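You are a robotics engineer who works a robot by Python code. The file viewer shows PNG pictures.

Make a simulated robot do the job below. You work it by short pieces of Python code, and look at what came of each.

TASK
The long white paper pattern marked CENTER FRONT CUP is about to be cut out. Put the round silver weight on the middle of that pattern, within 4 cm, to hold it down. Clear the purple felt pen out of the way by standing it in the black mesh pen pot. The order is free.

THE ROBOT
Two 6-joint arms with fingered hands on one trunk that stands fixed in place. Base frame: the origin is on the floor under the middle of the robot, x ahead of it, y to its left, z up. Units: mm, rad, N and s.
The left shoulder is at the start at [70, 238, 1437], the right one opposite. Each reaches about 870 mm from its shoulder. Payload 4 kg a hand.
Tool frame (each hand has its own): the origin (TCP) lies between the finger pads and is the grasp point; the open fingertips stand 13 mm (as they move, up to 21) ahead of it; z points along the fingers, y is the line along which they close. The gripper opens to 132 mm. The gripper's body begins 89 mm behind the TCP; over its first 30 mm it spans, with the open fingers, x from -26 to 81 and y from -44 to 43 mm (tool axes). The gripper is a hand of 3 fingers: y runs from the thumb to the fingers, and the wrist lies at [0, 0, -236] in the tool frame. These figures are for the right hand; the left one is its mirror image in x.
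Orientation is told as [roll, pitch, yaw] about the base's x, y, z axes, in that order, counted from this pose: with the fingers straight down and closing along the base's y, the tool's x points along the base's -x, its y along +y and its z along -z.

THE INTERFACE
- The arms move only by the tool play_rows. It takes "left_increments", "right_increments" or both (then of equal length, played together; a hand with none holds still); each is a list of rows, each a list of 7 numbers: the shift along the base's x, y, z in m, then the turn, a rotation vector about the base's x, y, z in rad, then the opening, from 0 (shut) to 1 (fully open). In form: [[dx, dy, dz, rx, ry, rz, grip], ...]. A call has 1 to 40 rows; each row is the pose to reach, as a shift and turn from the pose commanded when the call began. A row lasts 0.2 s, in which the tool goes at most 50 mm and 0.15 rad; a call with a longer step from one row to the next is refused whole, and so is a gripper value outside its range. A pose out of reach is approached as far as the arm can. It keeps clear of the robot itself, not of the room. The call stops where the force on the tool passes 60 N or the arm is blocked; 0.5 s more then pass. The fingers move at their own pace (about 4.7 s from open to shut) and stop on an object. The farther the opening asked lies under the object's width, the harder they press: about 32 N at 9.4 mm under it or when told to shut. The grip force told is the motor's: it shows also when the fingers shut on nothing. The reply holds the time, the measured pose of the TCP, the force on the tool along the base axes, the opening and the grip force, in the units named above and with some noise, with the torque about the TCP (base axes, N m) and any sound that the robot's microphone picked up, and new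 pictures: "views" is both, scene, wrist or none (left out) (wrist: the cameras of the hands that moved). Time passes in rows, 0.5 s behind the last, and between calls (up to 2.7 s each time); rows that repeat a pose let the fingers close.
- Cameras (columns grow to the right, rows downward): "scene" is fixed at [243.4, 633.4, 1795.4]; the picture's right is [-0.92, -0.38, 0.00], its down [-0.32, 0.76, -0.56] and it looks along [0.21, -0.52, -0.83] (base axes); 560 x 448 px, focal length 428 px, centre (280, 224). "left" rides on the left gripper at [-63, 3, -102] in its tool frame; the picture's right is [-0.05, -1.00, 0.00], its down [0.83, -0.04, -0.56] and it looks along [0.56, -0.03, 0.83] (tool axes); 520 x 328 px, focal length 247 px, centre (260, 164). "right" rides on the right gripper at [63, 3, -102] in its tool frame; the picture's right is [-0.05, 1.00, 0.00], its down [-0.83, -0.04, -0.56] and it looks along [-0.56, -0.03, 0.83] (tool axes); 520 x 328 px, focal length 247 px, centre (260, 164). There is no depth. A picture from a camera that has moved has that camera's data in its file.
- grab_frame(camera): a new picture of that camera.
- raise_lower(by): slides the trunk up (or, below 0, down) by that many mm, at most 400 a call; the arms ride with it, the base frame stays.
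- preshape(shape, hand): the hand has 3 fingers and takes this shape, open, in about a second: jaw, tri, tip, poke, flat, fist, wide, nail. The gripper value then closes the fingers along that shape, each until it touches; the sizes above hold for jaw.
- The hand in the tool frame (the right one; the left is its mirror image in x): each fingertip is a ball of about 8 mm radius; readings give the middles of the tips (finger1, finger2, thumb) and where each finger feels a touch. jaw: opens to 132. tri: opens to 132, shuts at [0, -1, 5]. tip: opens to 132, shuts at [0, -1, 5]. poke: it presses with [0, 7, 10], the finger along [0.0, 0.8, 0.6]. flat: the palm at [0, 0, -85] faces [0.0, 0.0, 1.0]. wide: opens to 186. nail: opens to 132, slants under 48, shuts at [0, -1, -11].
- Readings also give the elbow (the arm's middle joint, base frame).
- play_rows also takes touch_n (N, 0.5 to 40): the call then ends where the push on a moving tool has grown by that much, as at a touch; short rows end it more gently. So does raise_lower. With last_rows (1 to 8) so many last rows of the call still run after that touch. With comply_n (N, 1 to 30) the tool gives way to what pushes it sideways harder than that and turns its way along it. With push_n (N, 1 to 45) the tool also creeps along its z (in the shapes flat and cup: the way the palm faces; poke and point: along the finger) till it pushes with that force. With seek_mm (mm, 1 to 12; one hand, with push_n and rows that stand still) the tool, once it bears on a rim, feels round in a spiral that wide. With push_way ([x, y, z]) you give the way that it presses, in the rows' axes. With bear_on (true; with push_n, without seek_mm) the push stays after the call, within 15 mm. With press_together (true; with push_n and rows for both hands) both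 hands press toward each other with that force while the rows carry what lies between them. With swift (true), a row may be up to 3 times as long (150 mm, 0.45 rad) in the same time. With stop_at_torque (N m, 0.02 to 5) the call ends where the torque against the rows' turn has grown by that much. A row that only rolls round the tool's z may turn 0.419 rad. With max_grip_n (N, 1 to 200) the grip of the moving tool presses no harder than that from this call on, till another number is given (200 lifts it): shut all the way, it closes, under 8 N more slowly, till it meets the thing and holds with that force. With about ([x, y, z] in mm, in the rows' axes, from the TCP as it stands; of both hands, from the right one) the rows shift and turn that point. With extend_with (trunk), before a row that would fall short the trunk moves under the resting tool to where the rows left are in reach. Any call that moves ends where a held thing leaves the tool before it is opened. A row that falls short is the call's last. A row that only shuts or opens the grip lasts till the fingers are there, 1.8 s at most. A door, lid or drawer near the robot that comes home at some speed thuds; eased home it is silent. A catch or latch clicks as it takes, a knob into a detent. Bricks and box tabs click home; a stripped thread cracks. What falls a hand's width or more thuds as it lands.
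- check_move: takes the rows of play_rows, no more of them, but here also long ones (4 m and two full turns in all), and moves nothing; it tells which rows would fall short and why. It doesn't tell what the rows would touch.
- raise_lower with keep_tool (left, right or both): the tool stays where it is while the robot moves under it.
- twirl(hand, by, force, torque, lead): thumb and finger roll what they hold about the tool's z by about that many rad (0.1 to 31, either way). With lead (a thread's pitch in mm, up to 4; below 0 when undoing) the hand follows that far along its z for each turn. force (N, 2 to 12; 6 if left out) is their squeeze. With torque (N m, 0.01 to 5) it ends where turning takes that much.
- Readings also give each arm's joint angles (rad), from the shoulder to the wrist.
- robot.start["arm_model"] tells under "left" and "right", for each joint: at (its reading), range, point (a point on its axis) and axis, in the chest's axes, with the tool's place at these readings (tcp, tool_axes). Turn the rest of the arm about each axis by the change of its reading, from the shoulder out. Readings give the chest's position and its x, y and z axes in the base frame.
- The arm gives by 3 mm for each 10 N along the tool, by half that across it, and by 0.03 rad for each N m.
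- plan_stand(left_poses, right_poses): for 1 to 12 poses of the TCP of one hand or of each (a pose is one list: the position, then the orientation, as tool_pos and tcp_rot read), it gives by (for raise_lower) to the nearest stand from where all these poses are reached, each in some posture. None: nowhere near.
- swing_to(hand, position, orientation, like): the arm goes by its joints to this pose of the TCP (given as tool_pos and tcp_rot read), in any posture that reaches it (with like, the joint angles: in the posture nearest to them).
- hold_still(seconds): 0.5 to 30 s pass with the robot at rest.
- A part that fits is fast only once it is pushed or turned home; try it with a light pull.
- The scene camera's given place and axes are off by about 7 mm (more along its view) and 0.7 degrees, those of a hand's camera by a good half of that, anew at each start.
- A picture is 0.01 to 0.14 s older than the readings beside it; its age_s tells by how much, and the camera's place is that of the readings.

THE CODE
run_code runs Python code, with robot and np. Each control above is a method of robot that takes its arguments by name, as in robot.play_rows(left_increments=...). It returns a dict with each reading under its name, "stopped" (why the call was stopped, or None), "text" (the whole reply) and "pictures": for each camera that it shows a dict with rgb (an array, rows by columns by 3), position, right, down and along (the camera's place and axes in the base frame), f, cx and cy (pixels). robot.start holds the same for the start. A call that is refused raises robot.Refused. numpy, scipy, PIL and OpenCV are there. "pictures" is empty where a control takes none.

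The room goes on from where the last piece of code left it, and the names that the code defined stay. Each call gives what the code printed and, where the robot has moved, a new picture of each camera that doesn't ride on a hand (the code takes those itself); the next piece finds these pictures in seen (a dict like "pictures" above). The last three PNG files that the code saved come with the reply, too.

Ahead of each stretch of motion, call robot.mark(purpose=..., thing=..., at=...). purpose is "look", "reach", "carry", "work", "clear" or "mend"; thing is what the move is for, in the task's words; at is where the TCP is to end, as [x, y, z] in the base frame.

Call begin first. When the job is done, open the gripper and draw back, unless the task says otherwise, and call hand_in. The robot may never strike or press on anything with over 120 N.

Request:
begin()

```text
The code runs in /workdir/runs/start0.
time_s: 0.0
left_tool_pos: [656.5, 238.4, 1159.3]
left_tcp_rot: [0.0, 0.0, 0.002]
left_wrist_force: [0.6, 0.7, -0.3]
left_ft_torque: [0.03, 0.01, 0.02]
left_width: 131.7
left_gripper_force: 0.0
left_shape: jaw
left_fingertips: [[-12.2, 73.7, 5.0], [11.6, 74.1, 5.2], [0.2, -75.1, 3.4]]
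left_joint angles: [0.993, 0.0, 0.0, 1.031, 0.0, -2.021, 1.573]
left_elbow: [352.5, 237.0, 1286.2]
right_tool_pos: [655.6, -237.3, 1159.7]
right_tcp_rot: [0.001, 0.0, 0.0]
right_wrist_force: [0.6, -0.1, -0.1]
right_ft_torque: [0.01, -0.01, 0.01]
right_width: 132.1
right_gripper_force: 0.0
right_shape: jaw
right_fingertips: [[11.9, 73.2, 5.4], [-11.8, 74.6, 5.1], [0.0, -74.7, 4.2]]
right_joint angles: [0.995, 0.0, 0.0, 1.031, 0.0, -2.023, -1.571]
right_elbow: [354.0, -237.2, 1285.1]
trunk travel left (down, up): [-882.0, 58.0]
chest position: [5.7, -0.5, 1436.3]
chest axes: [[1.0, 0.0, -0.0039], [0.0, 1.0, 0.0], [0.0039, 0.0, 1.0]]
at 0 s; pictures: scene
```

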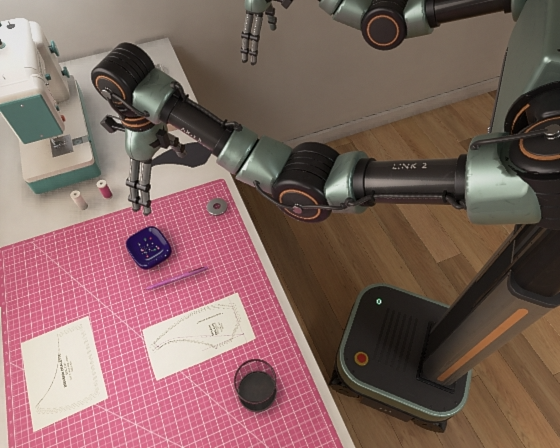

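```python
from PIL import Image
import cv2
print(robot.start.keys())
print(robot.start['arm_model'])
P={}
for c in ['scene','left','right']:
    r=robot.grab_frame(camera=c)
    p=r['pictures'][c]; P[c]=p
    print(c,{k:v for k,v in p.items() if k!='rgb'})
    im=Image.fromarray(p['rgb']); im=im.resize((im.width*2 if c=='scene' else im.width*3,im.height*2 if c=='scene' else im.height*3),Image.LANCZOS); im.save(c+'.png')
```

```text
dict_keys(['stopped', 'text', 'time_s', 'left_tool_pos', 'left_tcp_rot', 'left_wrist_force', 'left_ft_torque', 'left_width', 'left_gripper_force', 'left_shape', 'left_fingertips', 'left_joint angles', 'left_elbow', 'right_tool_pos', 'right_tcp_rot', 'right_wrist_force', 'right_ft_torque', 'right_width', 'right_gripper_force', 'right_shape', 'right_fingertips', 'right_joint angles', 'right_elbow', 'trunk travel left (down, up)', 'chest position', 'chest axes', 'pictures', 'arm_model'])
{'left': {'at': [0.99362, 0.00035, 0.0, 1.03079, 0.0007, -2.02127, 1.57237], 'range': [[-1.15192, 2.96706], [-0.40143, 2.56563], [0.0, 0.0], [0.03491, 2.51327], [-2.86234, 2.86234], [-2.00713, 2.00713], [-3.00197, 3.00197]], 'point': [[64.4, 167.8, 0.7], [64.4, 237.6, 0.7], [145.2, 237.7, -51.5], [350.0, 237.7, -148.0], [453.7, 237.8, -130.3], [646.2, 237.8, -35.6], [646.6, 237.8, -90.6]], 'axis': [[0.0, -1.0, 0.0], [0.5425, 0.0, 0.8401], [0.0, 0.0, 0.0], [0.0003, -1.0, -0.0002], [-0.8972, -0.0002, -0.4416], [0.0, -1.0, 0.0005], [-0.0069, 0.0005, 1.0]], 'slides': [False, False, False, False, False, False, False], 'tcp': [647.8, 237.7, -271.9], 'tool_axes': [[-1.0, -0.0015, -0.0069], [-0.0015, 1.0, -0.0005], [0.0069, -0.0005, -1.0]]}, 'right': {'at': [0.99519, 0.00017, 0.0, 1.03079, 0.0, -2.02319, -1.57062], 'range': [[-1.15192, 2.96706], [-0.40143, 2.56563], [0.0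, 0.0], [0.03491, 2.51327], [-2.86234, 2.86234], [-2.00713, 2.00713], [-3.00197, 3.00197]], 'point': [[64.4, -167.9, 0.7], [64.4, -237.7, 0.7], [145.3, -237.7, -51.3], [350.2, -237.7, -147.6], [454.0, -237.7, -129.7], [646.3, -237.8, -34.6], [646.6, -237.8, -89.6]], 'axis': [[0.0, -1.0, 0.0], [-0.5411, 0.0, -0.841], [0.0, 0.0, 0.0], [-0.0001, -1.0, 0.0], [0.8965, -0.0001, 0.4431], [-0.0001, -1.0, 0.0], [0.0067, 0.0, -1.0]], 'slides': [False, False, False, False, False, False, False], 'tcp': [647.8, -237.8, -271.0], 'tool_axes': [[-1.0, 0.0002, -0.0067], [0.0002, 1.0, 0.0], [0.0067, 0.0, -1.0]]}}
scene {'position': array([ 243.4,  633.4, 1795.4]), 'right': array([-0.9242, -0.3818,  0.    ]), 'down': array([-0.3156,  0.764 , -0.5628]), 'along': array([ 0.2149, -0.5202, -0.8266]), 'f': 428.3, 'cx': 280.0, 'cy': 224.0, 'age_s': 0.041}
left {'position': array([ 719.3,  241.1, 1262.2]), 'right': array([ 5.370e-02, -9.986e-01,  1.000e-04]), 'down': array([-0.8301, -0.0445,  0.5558]), 'along': array([-0.555 , -0.03  , -0.8314]), 'f': 246.9, 'cx': 260.0, 'cy': 164.0, 'age_s': 0.035}
right {'position': array([ 595.1, -235.2, 1262.2]), 'right': array([ 5.090e-02,  9.987e-01, -9.000e-04]), 'down': array([ 0.8312, -0.0419,  0.5544]), 'along': array([ 0.5537, -0.0291, -0.8322]), 'f': 246.9, 'cx': 260.0, 'cy': 164.0, 'age_s': 0.024}
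at 0 s; pictures: scene.png, left.png, right.png
```

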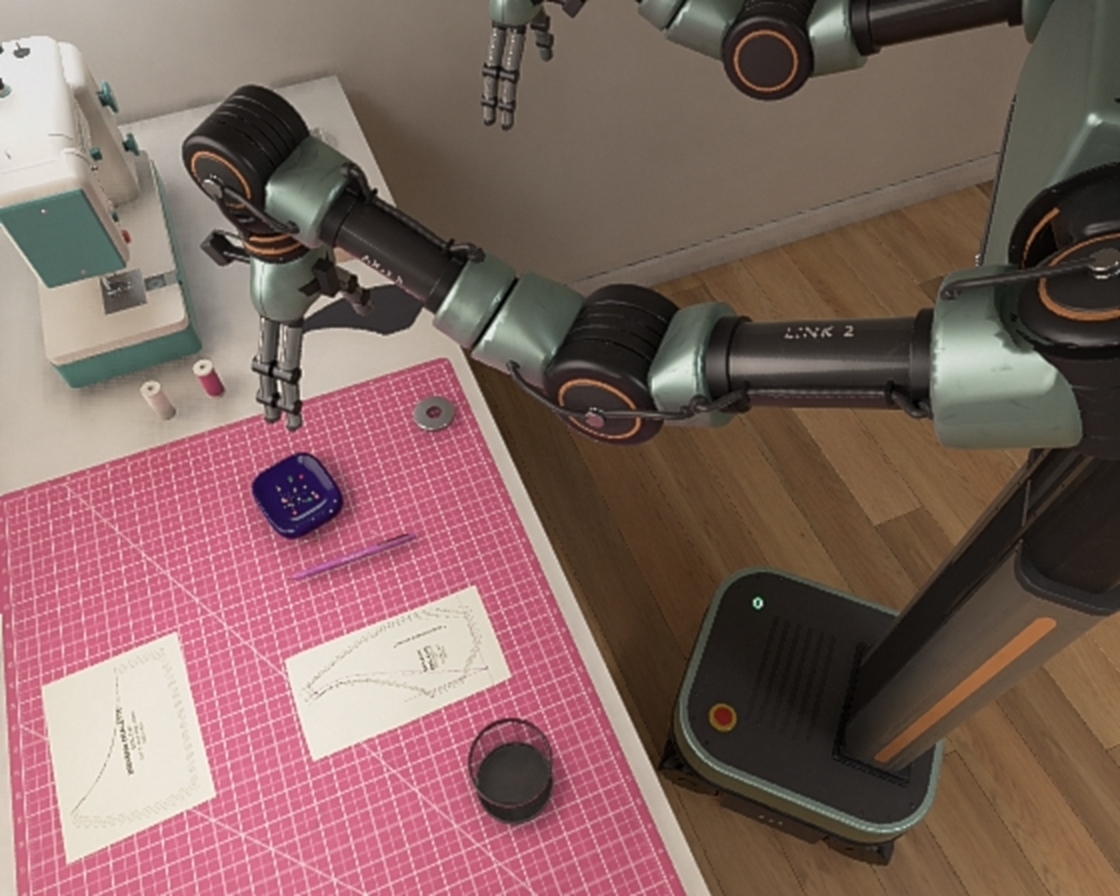

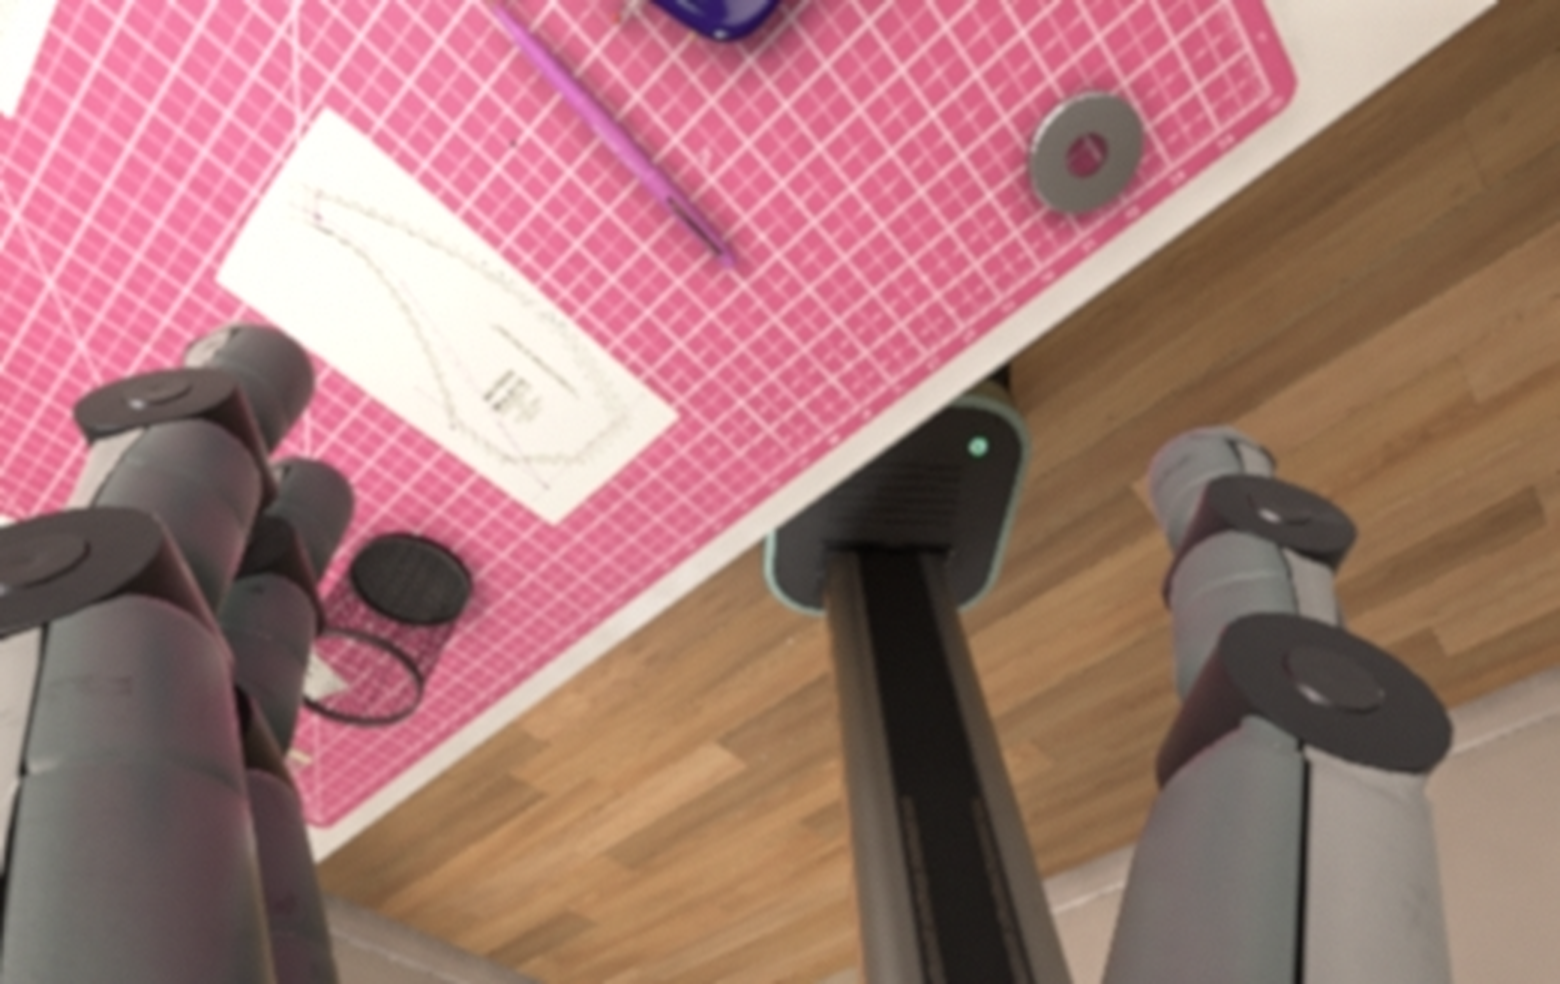

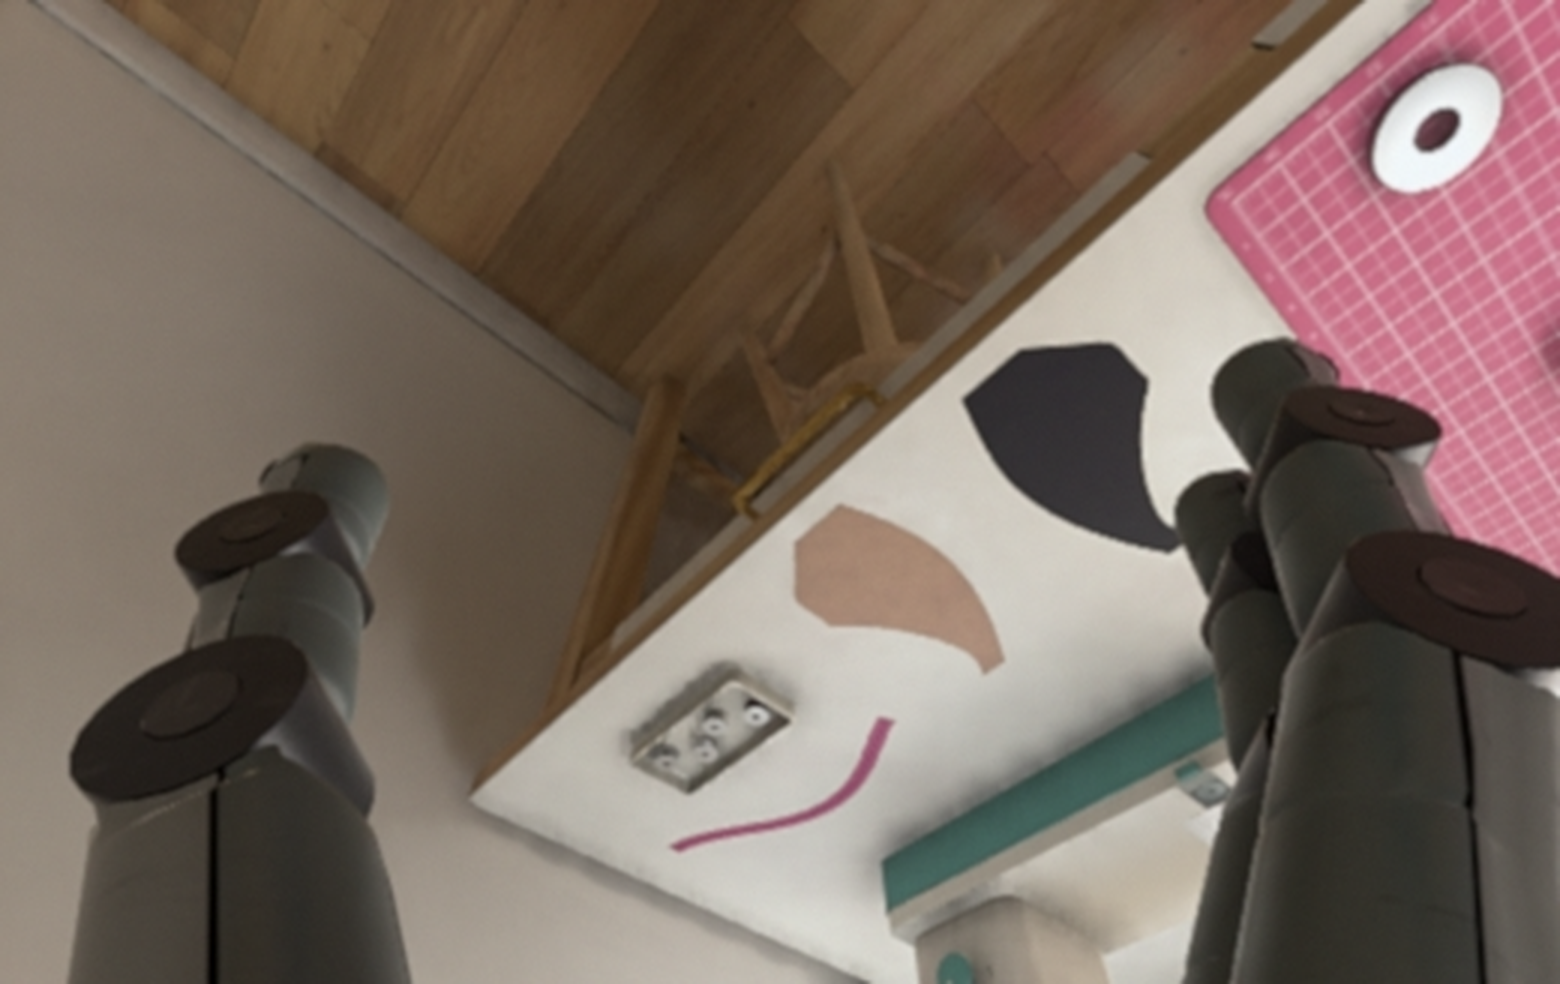

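```python
def ray(p,u,v):
    d=p['along']+p['right']*(u-p['cx'])/p['f']+p['down']*(v-p['cy'])/p['f']
    return np.array(p['position'],float),d/np.linalg.norm(d)
def tri(*obs):
    A=np.zeros((3,3));b=np.zeros(3);rs=[]
    for p,u,v in obs:
        o,d=ray(p,u,v);M=np.eye(3)-np.outer(d,d);A+=M;b+=M@o;rs.append((o,M))
    x=np.linalg.solve(A,b)
    return x.round(1),[round(float(np.linalg.norm(M@(x-o))),1) for o,M in rs]
def onz(p,u,v,z):
    o,d=ray(p,u,v);return (o+d*(z-o[2])/d[2]).round(1)
def proj(p,X):
    d=np.array(X,float)-p['position'];z=d@p['along']
    return np.array([p['cx']+p['f']*(d@p['right'])/z,p['cy']+p['f']*(d@p['down'])/z])
def avg(c,n=8):
    ps=[robot.grab_frame(camera=c)['pictures'][c] for i in range(n)]
    p=dict(ps[-1]);p['rgb']=np.mean([q['rgb'].astype(float) for q in ps],0).round().astype(np.uint8)
    for k in ['position','right','down','along']: p[k]=np.mean([q[k] for q in ps],0)
    return p
def crop(p,box,s,name):
    im=Image.fromarray(p['rgb']).crop(box);im=im.resize((im.width*s,im.height*s),Image.BICUBIC);im.save(name);return im
for c in P:P[c]=avg(c)
S,L,R=P['scene'],P['left'],P['right']
print('weight',tri((S,433.5/2,412/2),(L,1087/3,152/3),(R,1437/3,129/3)))
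print('weight LR',tri((L,1087/3,152/3),(R,1437/3,129/3)))
for a,b in [((285,659),(327,107)),((475,586),(679,413)),((511,676),(556,524)),((313,759),(217,279))]:
    print('corner',tri((S,a[0]/2,a[1]/2),(L,b[0]/3,b[1]/3)))
print('pen cap end',tri((S,415/2,537/2),(L,733/3,267/3)))
print('pot bottom',tri((S,514/2,780/2),(L,411/3,578/3)))
print('pot top',tri((S,510/2,762/2),(L,358/3,676/3)))
print('matcorner',tri((S,449/2,358/2),(L,1299/3,90/3),(R,1205/3,208/3)))
crop(S,(130,240,290,420),7,'a.png');crop(S,(10,300,130,440),8,'b.png');crop(L,(60,20,240,260),5,'c.png')
```

```text
weight (array([662.5,  76.3, 871.9]), [11.5, 12.0, 1.3])
weight LR (array([664. ,  84.2, 860.3]), [0.8, 0.8])
corner (array([660.5, 439.8, 882.9]), [8.0, 8.0])
corner (array([505.6, 281.3, 872.6]), [10.3, 10.3])
corner (array([421.7, 363.4, 874.7]), [9.5, 9.5])
corner (array([575.9, 520.6, 880.2]), [8.3, 8.3])
pen cap end (array([597.5, 252.1, 881. ]), [8.5, 8.5])
pot bottom (array([374.4, 463.5, 880.2]), [10.6, 10.6])
pot top (array([371.4, 463.9, 962.2]), [7.6, 7.6])
matcorner (array([693.1, -22.1, 862.1]), [13.0, 12.1, 3.1])
at 0 s; pictures: a.png, b.png, c.png
```

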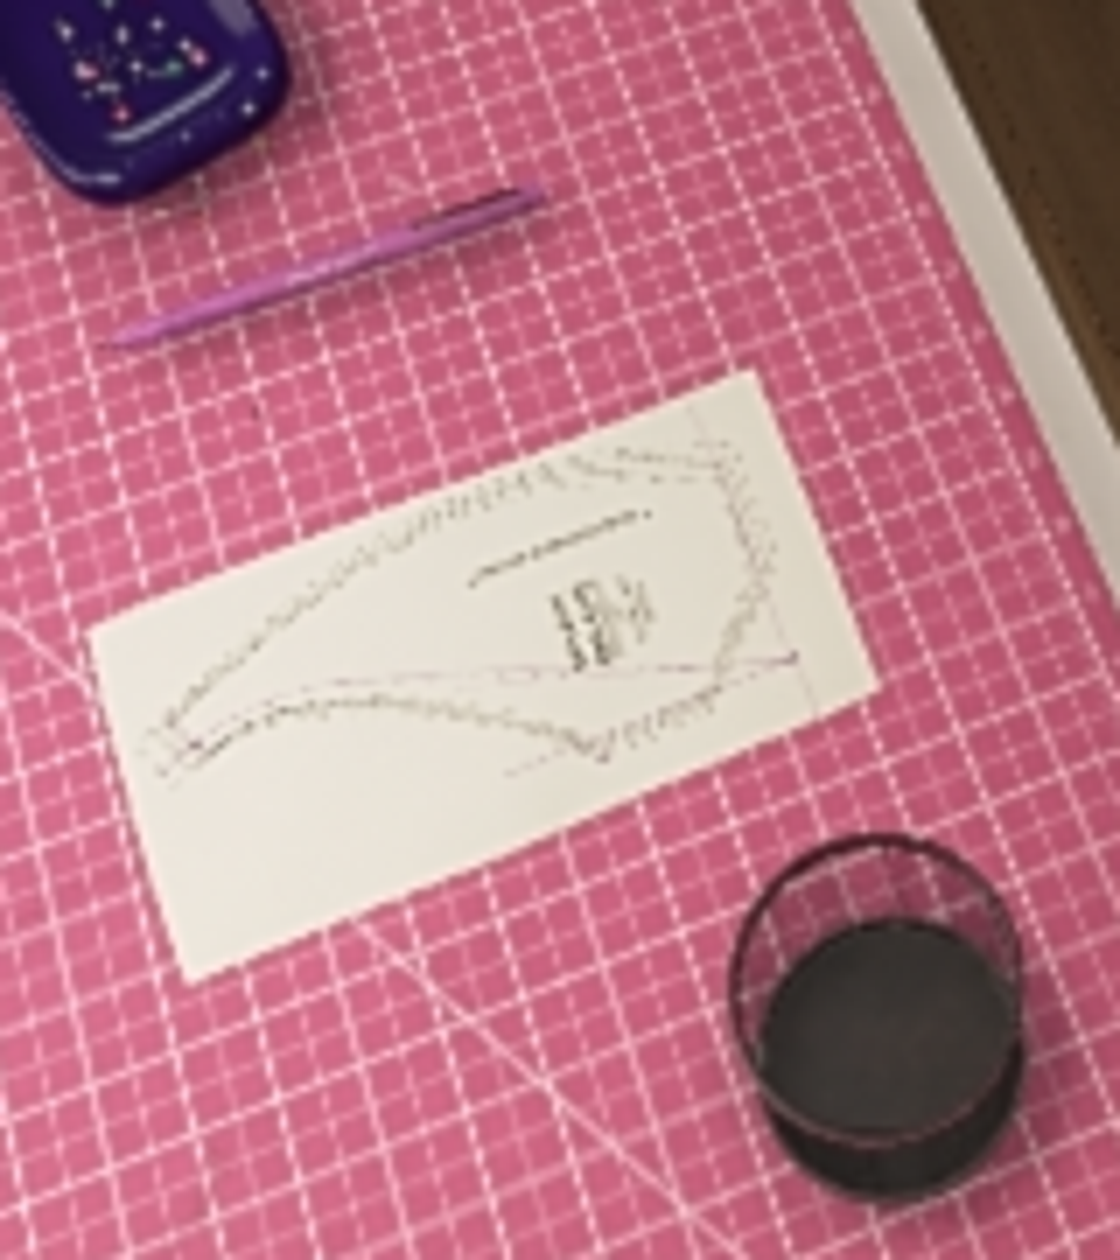

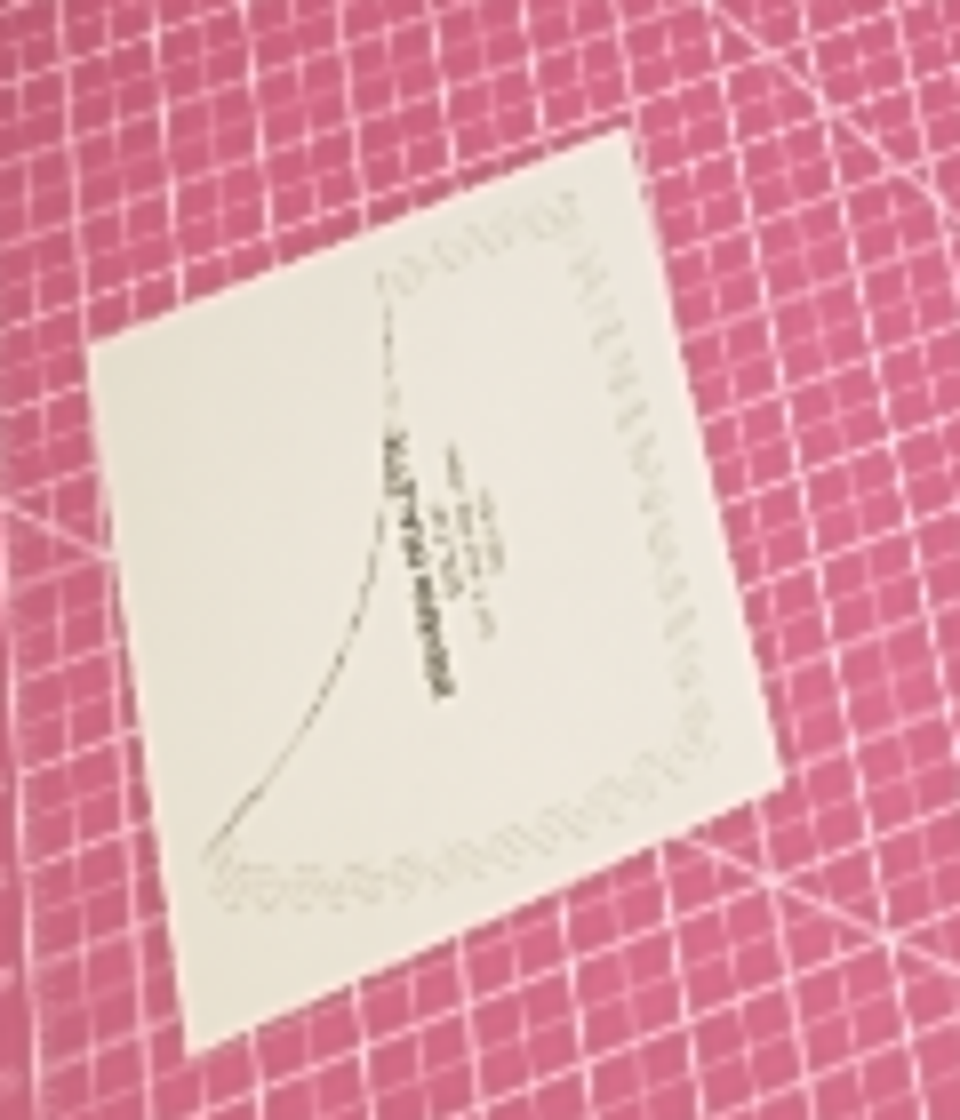

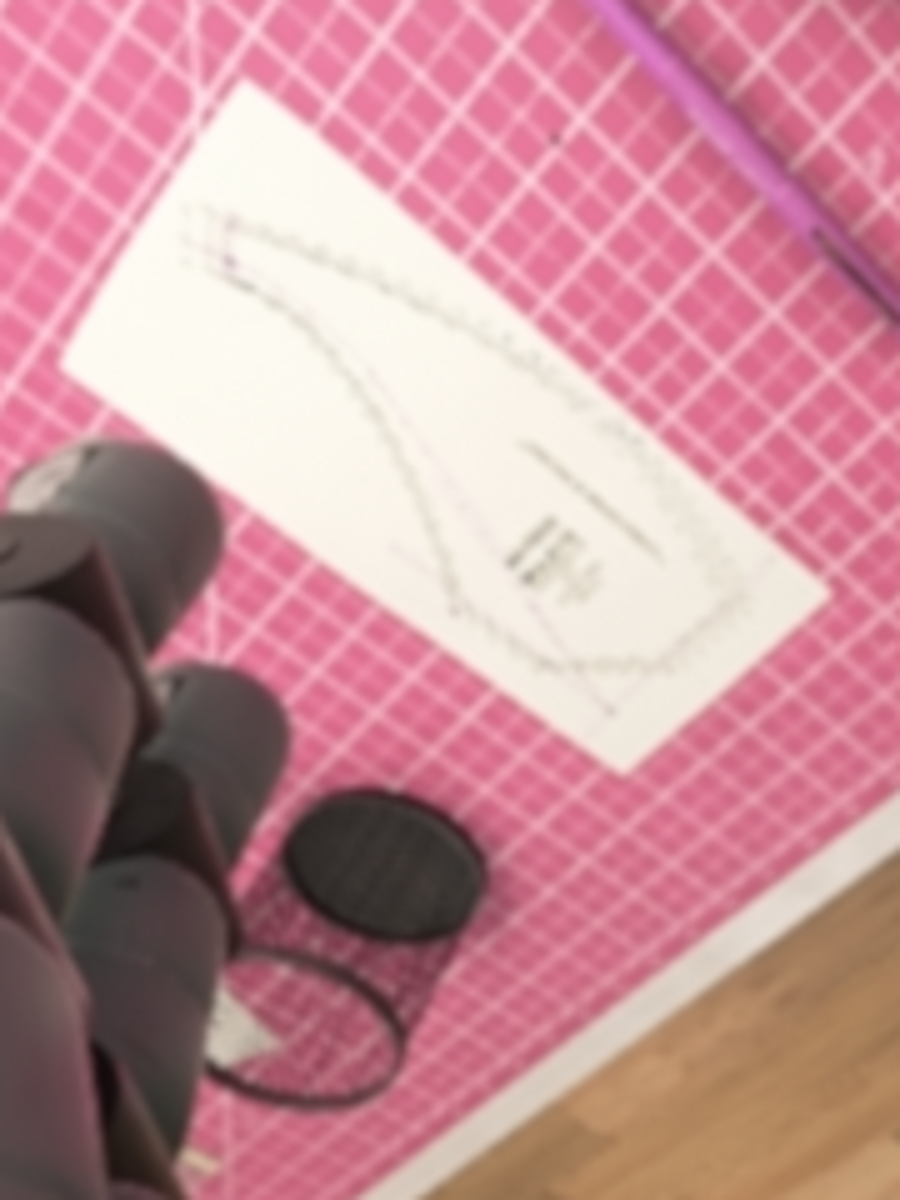

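```python
from scipy.spatial.transform import Rotation as Ro
from PIL import ImageDraw
R0=np.diag([-1.,1,-1])
def Rt(rpy): return Ro.from_euler('xyz',rpy).as_matrix()@R0
st=robot.start
def tips(st,h): return np.array(st[h+'_tool_pos'])+np.array(st[h+'_fingertips'])@Rt(st[h+'_tcp_rot']).T
def overlay(p,pts,box,s,name,rad=None):
    im=Image.fromarray(p['rgb']).crop(box);im=im.resize((im.width*s,im.height*s),Image.BICUBIC);d=ImageDraw.Draw(im)
    for X in pts:
        u=(proj(p,X)-np.array(box[:2]))*s
        r=3 if rad is None else rad*p['f']/((np.array(X)-p['position'])@p['along'])*s
        d.ellipse([u[0]-r,u[1]-r,u[0]+r,u[1]+r],outline=(0,255,0))
    im.save(name)
T=np.vstack([tips(st,'left'),tips(st,'right')])
print([proj(S,x).round(1) for x in T])
overlay(S,T,(110,0,300,230),5,'a.png',8)
overlay(L,T[:3],(0,0,520,328),3,'b.png',8)
overlay(R,T[3:],(0,0,520,328),3,'c.png',8)
```

```text
[array([133.2, 213.8]), array([144.2, 218. ]), array([179.5, 159.6]), array([252.8,  68.2]), array([243.6,  66.1]), array([272.3,  34. ])]
at 0 s; pictures: a.png, b.png, c.png
```

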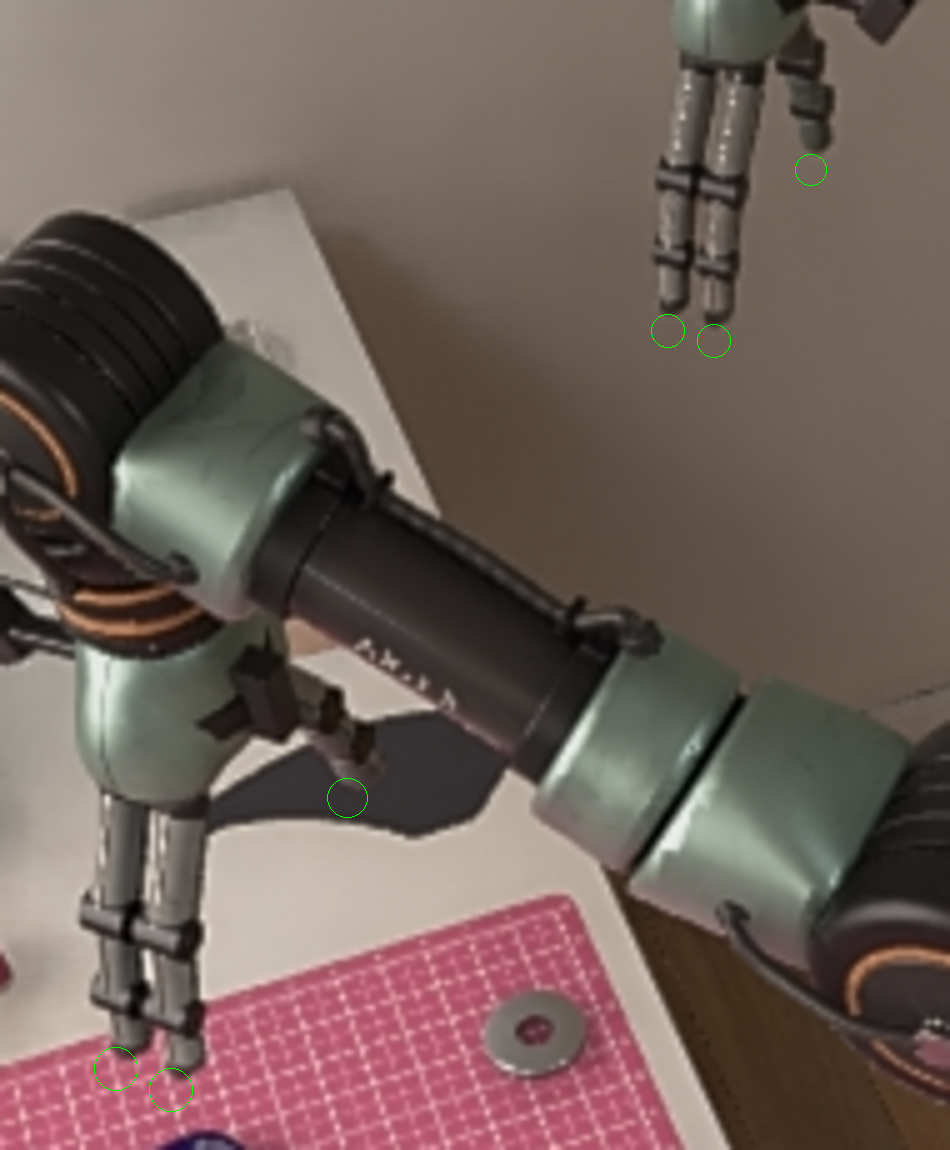

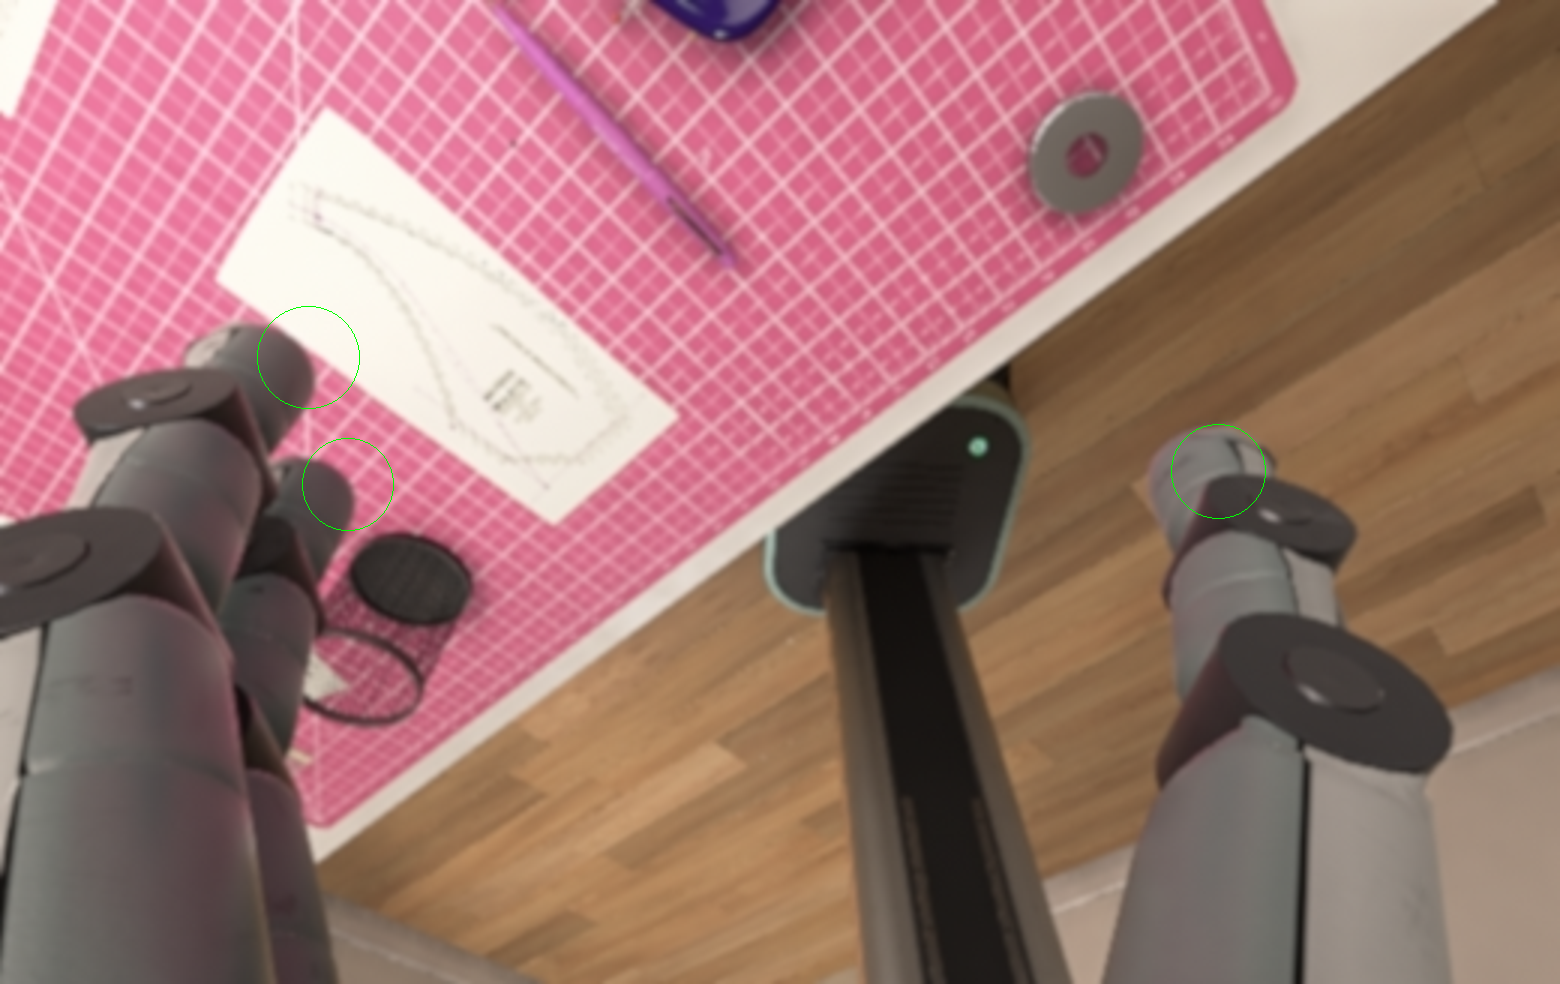

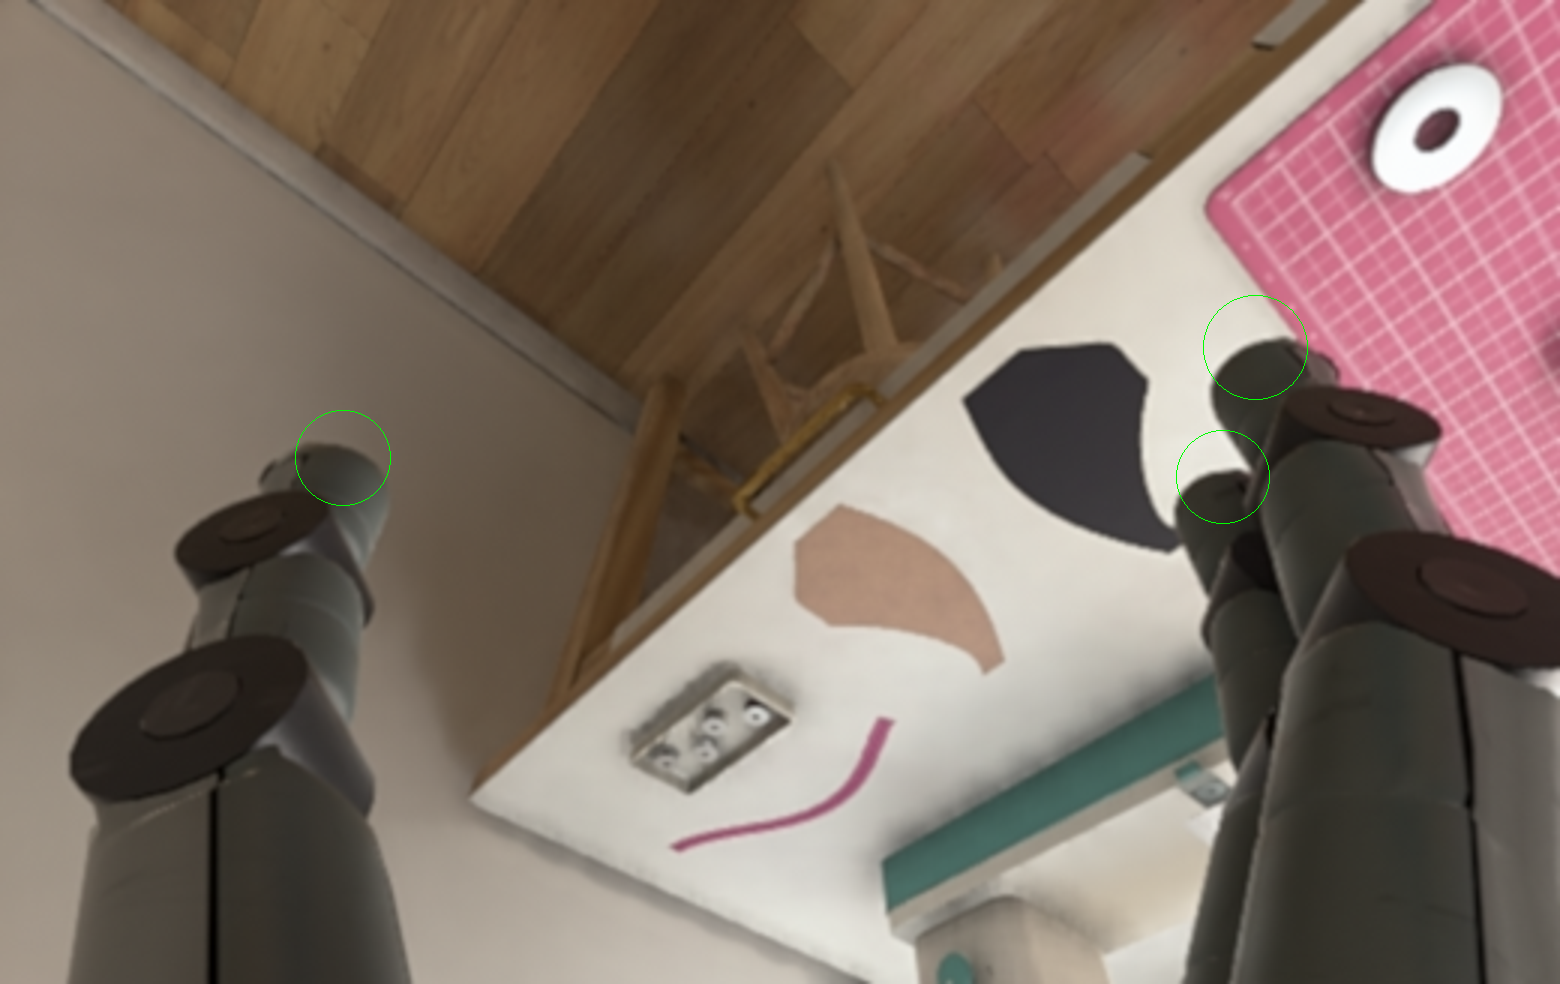

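```python
from scipy.optimize import least_squares
def corr(p,e):
    M=np.array([p['right'],p['down'],p['along']]).T
    U,_,Vt=np.linalg.svd(M);M=U@Vt
    M2=M@Ro.from_rotvec(e[3:6]).as_matrix()
    q=dict(p);q['position']=p['position']+M@e[:3];q['right'],q['down'],q['along']=M2.T;return q
tipobs={'scene':[(0,136.2,207),(1,146.8,211),(2,182,153),(3,253.6,61.6),(4,244.6,59.4),(5,273,27)],
 'left':[(0,258/3,378/3),(1,305/3,505/3),(2,1203/3,480/3)],'right':[(3,1268/3,392/3),(4,1224/3,517/3),(5,335/3,494/3)]}
pl=[{'scene':(130+88/7,240+632/7),'left':(60+245/5,20+78/5)},
{'scene':(130+752/7,240+369/7),'left':(60+832/5,20+594/5)},
{'scene':(130+881/7,240+688/7),'left':(60+627/5,20+776/5)},
{'scene':(130+189/7,240+984/7),'left':(60+59/5,20+367/5)},
{'scene':(110+568/5,896/5),'left':(1297/3,88/3),'right':(1206/3,209/3)},
{'scene':(10+628/8,300+124/8)},
{'scene':(110+535/5,1030/5),'left':(1087/3,153/3),'right':(1437/3,129/3)}]
pl[5]['left']=(9/3,119/3)
names=['scene','left','right']
def res(x):
    E={n:x[6*i:6*i+6] for i,n in enumerate(names)};z=x[18];dz=x[19];wh=x[20]
    C={n:corr(P[n],E[n]) for n in names};r=[]
    r+=list(E['scene']/[7,7,12,.012,.012,.012])+list(E['left']/[3,3,4,.006,.006,.006])+list(E['right']/[3,3,4,.006,.006,.006])+[dz/3,(wh-8)/3]
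    for n in names:
        for i,u,v in tipobs[n]: r+=list((proj(C[n],T[i]+[0,0,dz])-[u,v])/(0.7 if n=='scene' else 2.5))
    for k,o in enumerate(pl):
        X=np.r_[x[21+2*k:23+2*k],z+(wh if k==6 else 0)]
        for n,uv in o.items(): r+=list((proj(C[n],X)-uv)/0.5)
    return np.array(r)
x0=np.r_[np.zeros(18),855,0,8,np.ravel([onz(L,*o['left'],855)[:2] for o in pl])]
s=least_squares(res,x0,x_scale='jac');np.set_printoptions(suppress=True,precision=4,linewidth=150)
print(s.x[:18].reshape(3,6),s.x[18:21],s.x[21:].reshape(-1,2),s.cost,s.fun.round(1))
print(np.sqrt(np.diag(np.linalg.inv(s.jac.T@s.jac)))[18:])
E={n:s.x[6*i:6*i+6] for i,n in enumerate(names)};C={n:corr(P[n],E[n]) for n in names};Z=s.x[18]
def projN(p,X):
    d=X-p['position'];z=d@p['along']
    return np.stack([p['cx']+p['f']*(d@p['right'])/z,p['cy']+p['f']*(d@p['down'])/z],-1)
def top(p,z,xr=(250,950),yr=(-100,700),k=1.5):
    xs=np.arange(xr[1],xr[0],-1/k);ys=np.arange(yr[1],yr[0],-1/k)
    X=np.stack([*np.meshgrid(xs,ys,indexing='ij'),np.full((len(xs),len(ys)),z)],-1)
    uv=(projN(p,X)-.5).astype(np.float32)
    return cv2.remap(p['rgb'],uv[...,0],uv[...,1],cv2.INTER_CUBIC)
for n,f in zip(names,'abc'): Image.fromarray(top(C[n],Z)).save(f+'.png')
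```

```text
[[-41.5342 -16.2382 -24.5583  -0.0224   0.0556  -0.0634]
 [  5.1862 -14.2332   0.0718  -0.1119   0.0087   0.0814]
 [ -5.5764   0.4461  -3.8667   0.0622   0.0407  -0.01  ]] [886.1415   2.9334   5.8256] [[643.3172 426.9113]
 [476.7202 279.0802]
 [390.1577 365.2063]
 [556.5153 516.1134]
 [656.4844 -20.0896]
 [671.9864 522.5608]
 [627.5669  74.8561]] 5689.87166395975 [ -5.9  -2.3  -2.   -1.9   4.6  -5.3   1.7  -4.7   0.  -18.6   1.5  13.6  -1.9   0.1  -1.   10.4   6.8  -1.7   1.   -0.7  -3.7  -5.   -3.1  -3.6
  -1.4  -1.3   3.4   5.2   3.3   4.2   4.5   7.1  -1.6   5.3   0.6   3.6  -2.   -4.   -3.8   2.6  -2.    2.3   0.8   1.8  -8.4 -29.9 -11.9  15.4
  -4.5  -4.8  -1.3   5.7  -6.9  -0.1   2.9   7.1 -14.9 -23.1  -8.7  23.2   5.4  -8.   -1.2  -6.8   3.   -5.5  25.   66.   24.2 -39.    4.5  -7.1
  -4.5   0.1  -0.5   1.6]
[2.6763 1.9507 1.1091 1.4011 1.786  1.7338 1.3047 2.2077 1.5707 1.7595 2.2603 1.1459 1.3677 1.5253 2.3693 1.1526 1.3092]
at 0 s; pictures: a.png, b.png, c.png
```

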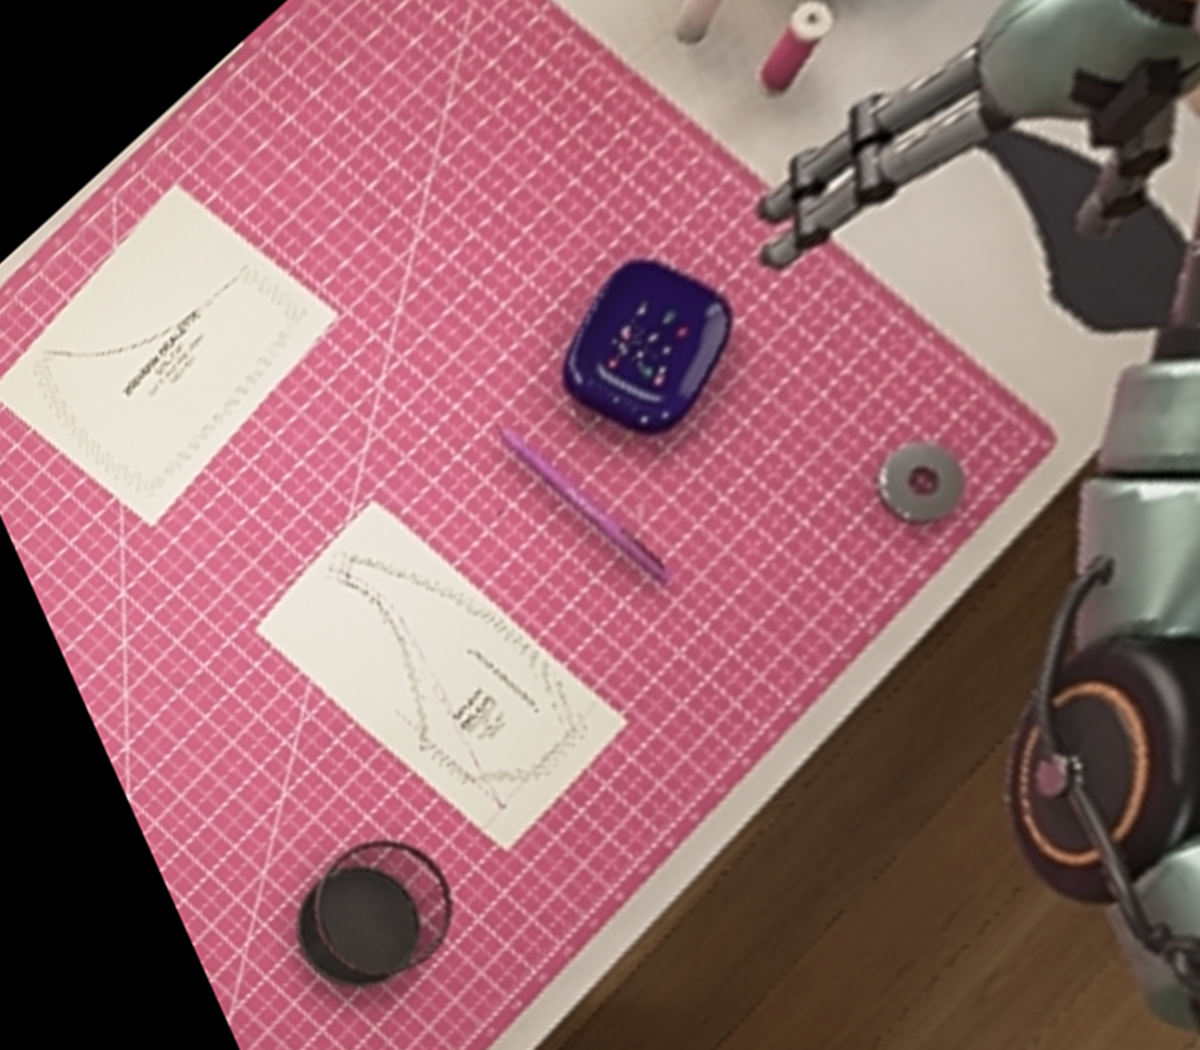

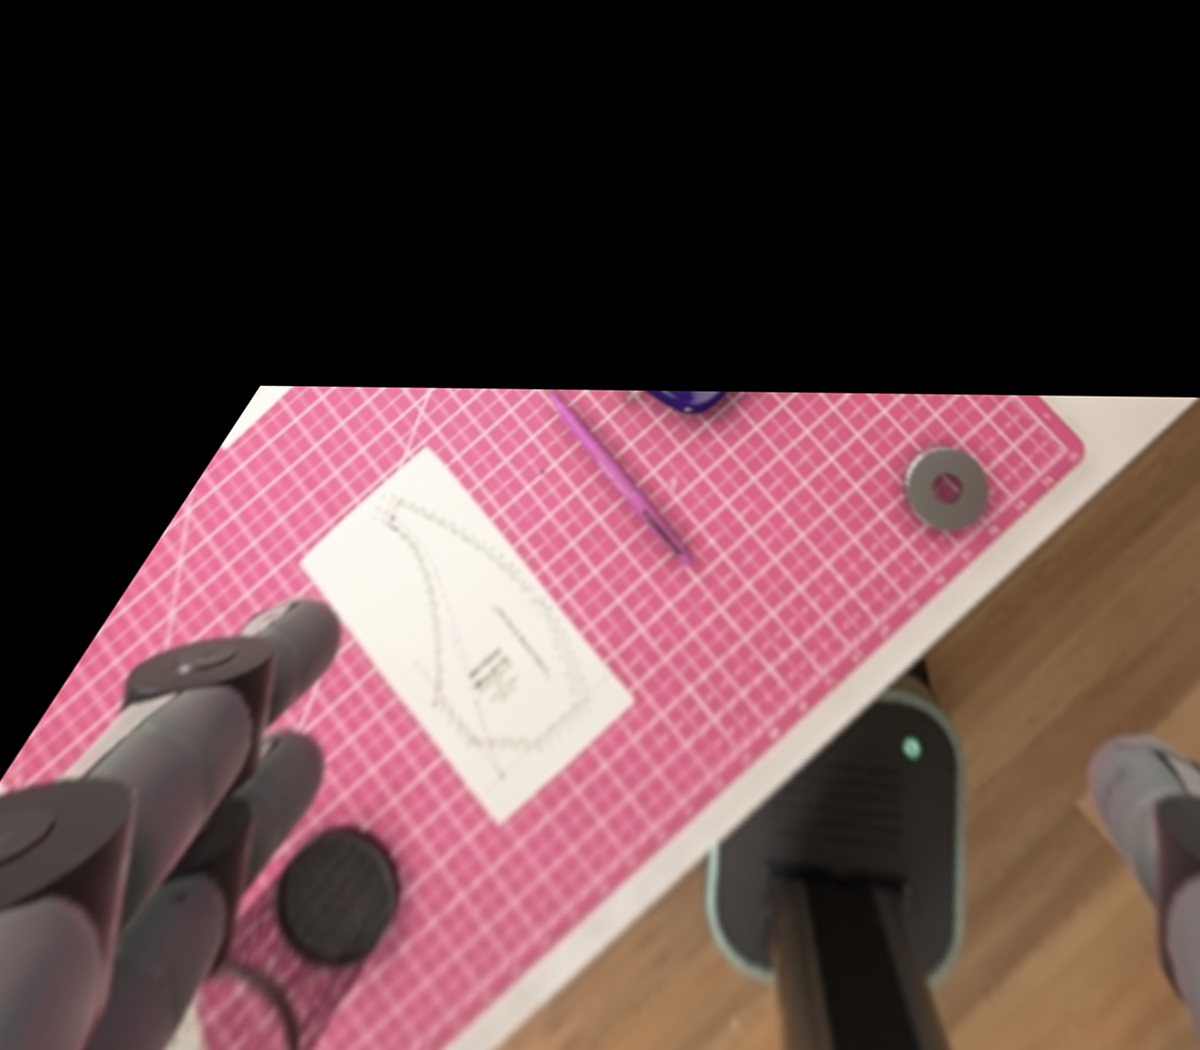

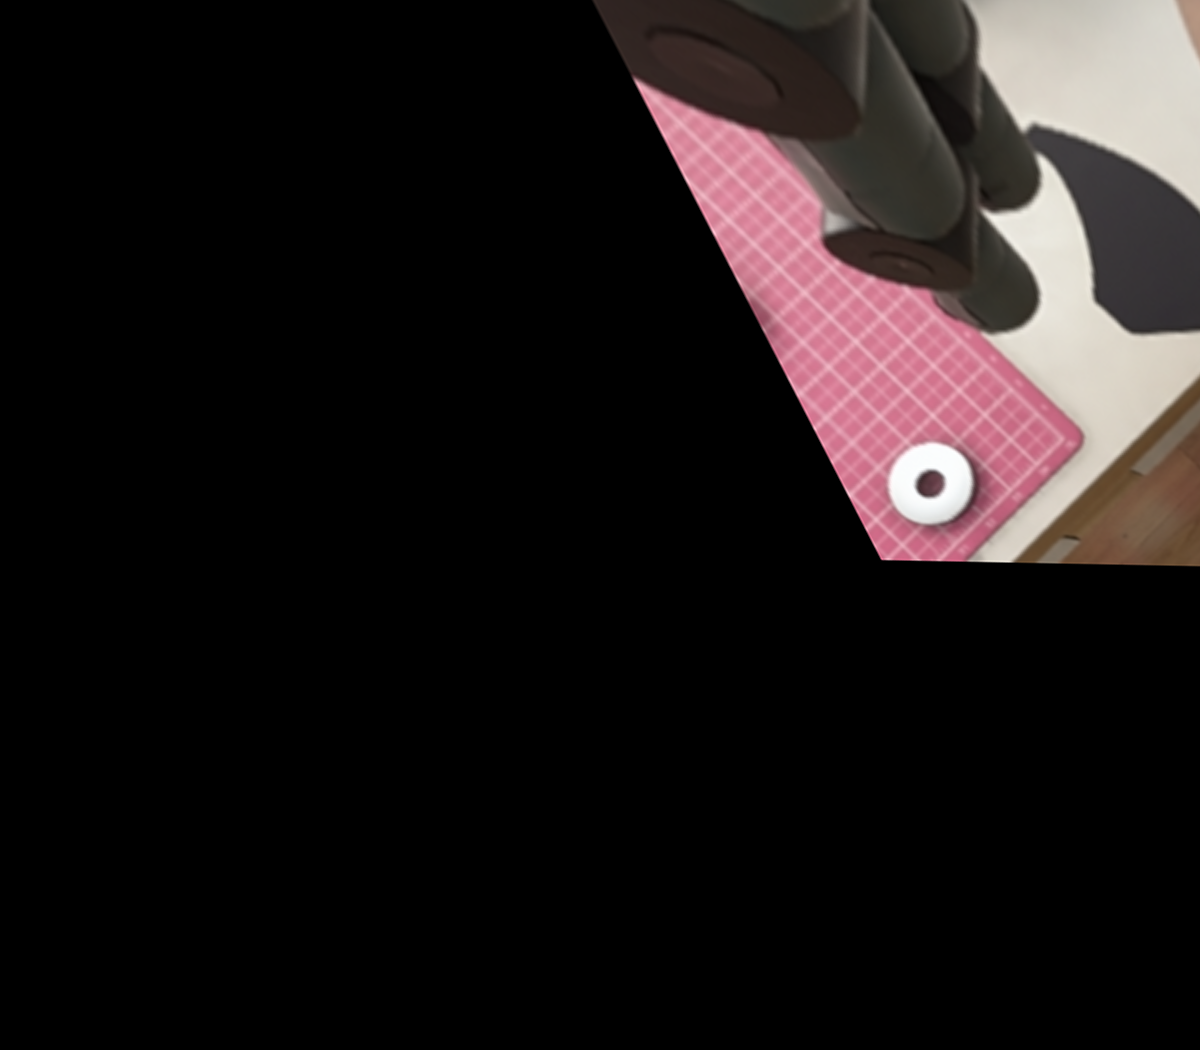

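```python
pl[5]['scene']=(10+785/8,300+781/8)
s=least_squares(res,x0,x_scale='jac')
print(s.x[:18].reshape(3,6),s.x[18:21],s.x[21:].reshape(-1,2),s.cost,s.fun.round(1))
print(np.sqrt(np.diag(np.linalg.inv(s.jac.T@s.jac)))[18:])
E={n:s.x[6*i:6*i+6] for i,n in enumerate(names)};C={n:corr(P[n],E[n]) for n in names};Z=s.x[18]
for n,f in zip(names,'abc'): Image.fromarray(top(C[n],Z)).save(f+'.png')
```

```text
[[  3.4744   2.499  -10.7154  -0.0126  -0.0075   0.0053]
 [  3.2859  -0.9544   2.0234  -0.0022   0.0067   0.0107]
 [  0.5321  -4.6329  -0.6108  -0.0014  -0.0018   0.0027]] [857.2804   3.464    8.2278] [[663.7748 449.5645]
 [502.7711 284.4144]
 [416.3646 369.208 ]
 [575.2079 533.8565]
 [694.0368 -18.2471]
 [651.4249 603.05  ]
 [661.4941  78.9031]] 12.500745460345577 [ 0.5  0.4 -0.9 -1.  -0.6  0.4  1.1 -0.3  0.5 -0.4  1.1  1.8  0.2 -1.5 -0.2 -0.2 -0.3  0.4  1.2  0.1 -0.  -0.1  0.4  0.1 -0.7  0.2  0.3  0.1  0.1
  0.4  0.2  0.3 -0.2 -0.5 -0.1 -0.1  0.8  0.3 -0.6 -0.9  0.8 -0.5 -0.2  0.4  0.4 -0.7 -0.5  0.1  0.6  0.  -0.1 -0.4  0.5 -0.1 -0.2 -0.4 -0.5  0.
  0.2  0.3 -1.2 -0.9  0.2  0.   0.2 -0.7 -0.4  0.6  0.5 -0.2  0.5  0.3 -0.2  0.6 -0.1  0.9]
[2.809  1.9464 1.1972 1.5132 1.9681 1.7207 1.3433 2.1623 1.587  1.819  2.3917 1.285  1.4404 1.7812 2.905  1.2441 1.364 ]
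at 0 s; pictures: a.png, b.png, c.png
```

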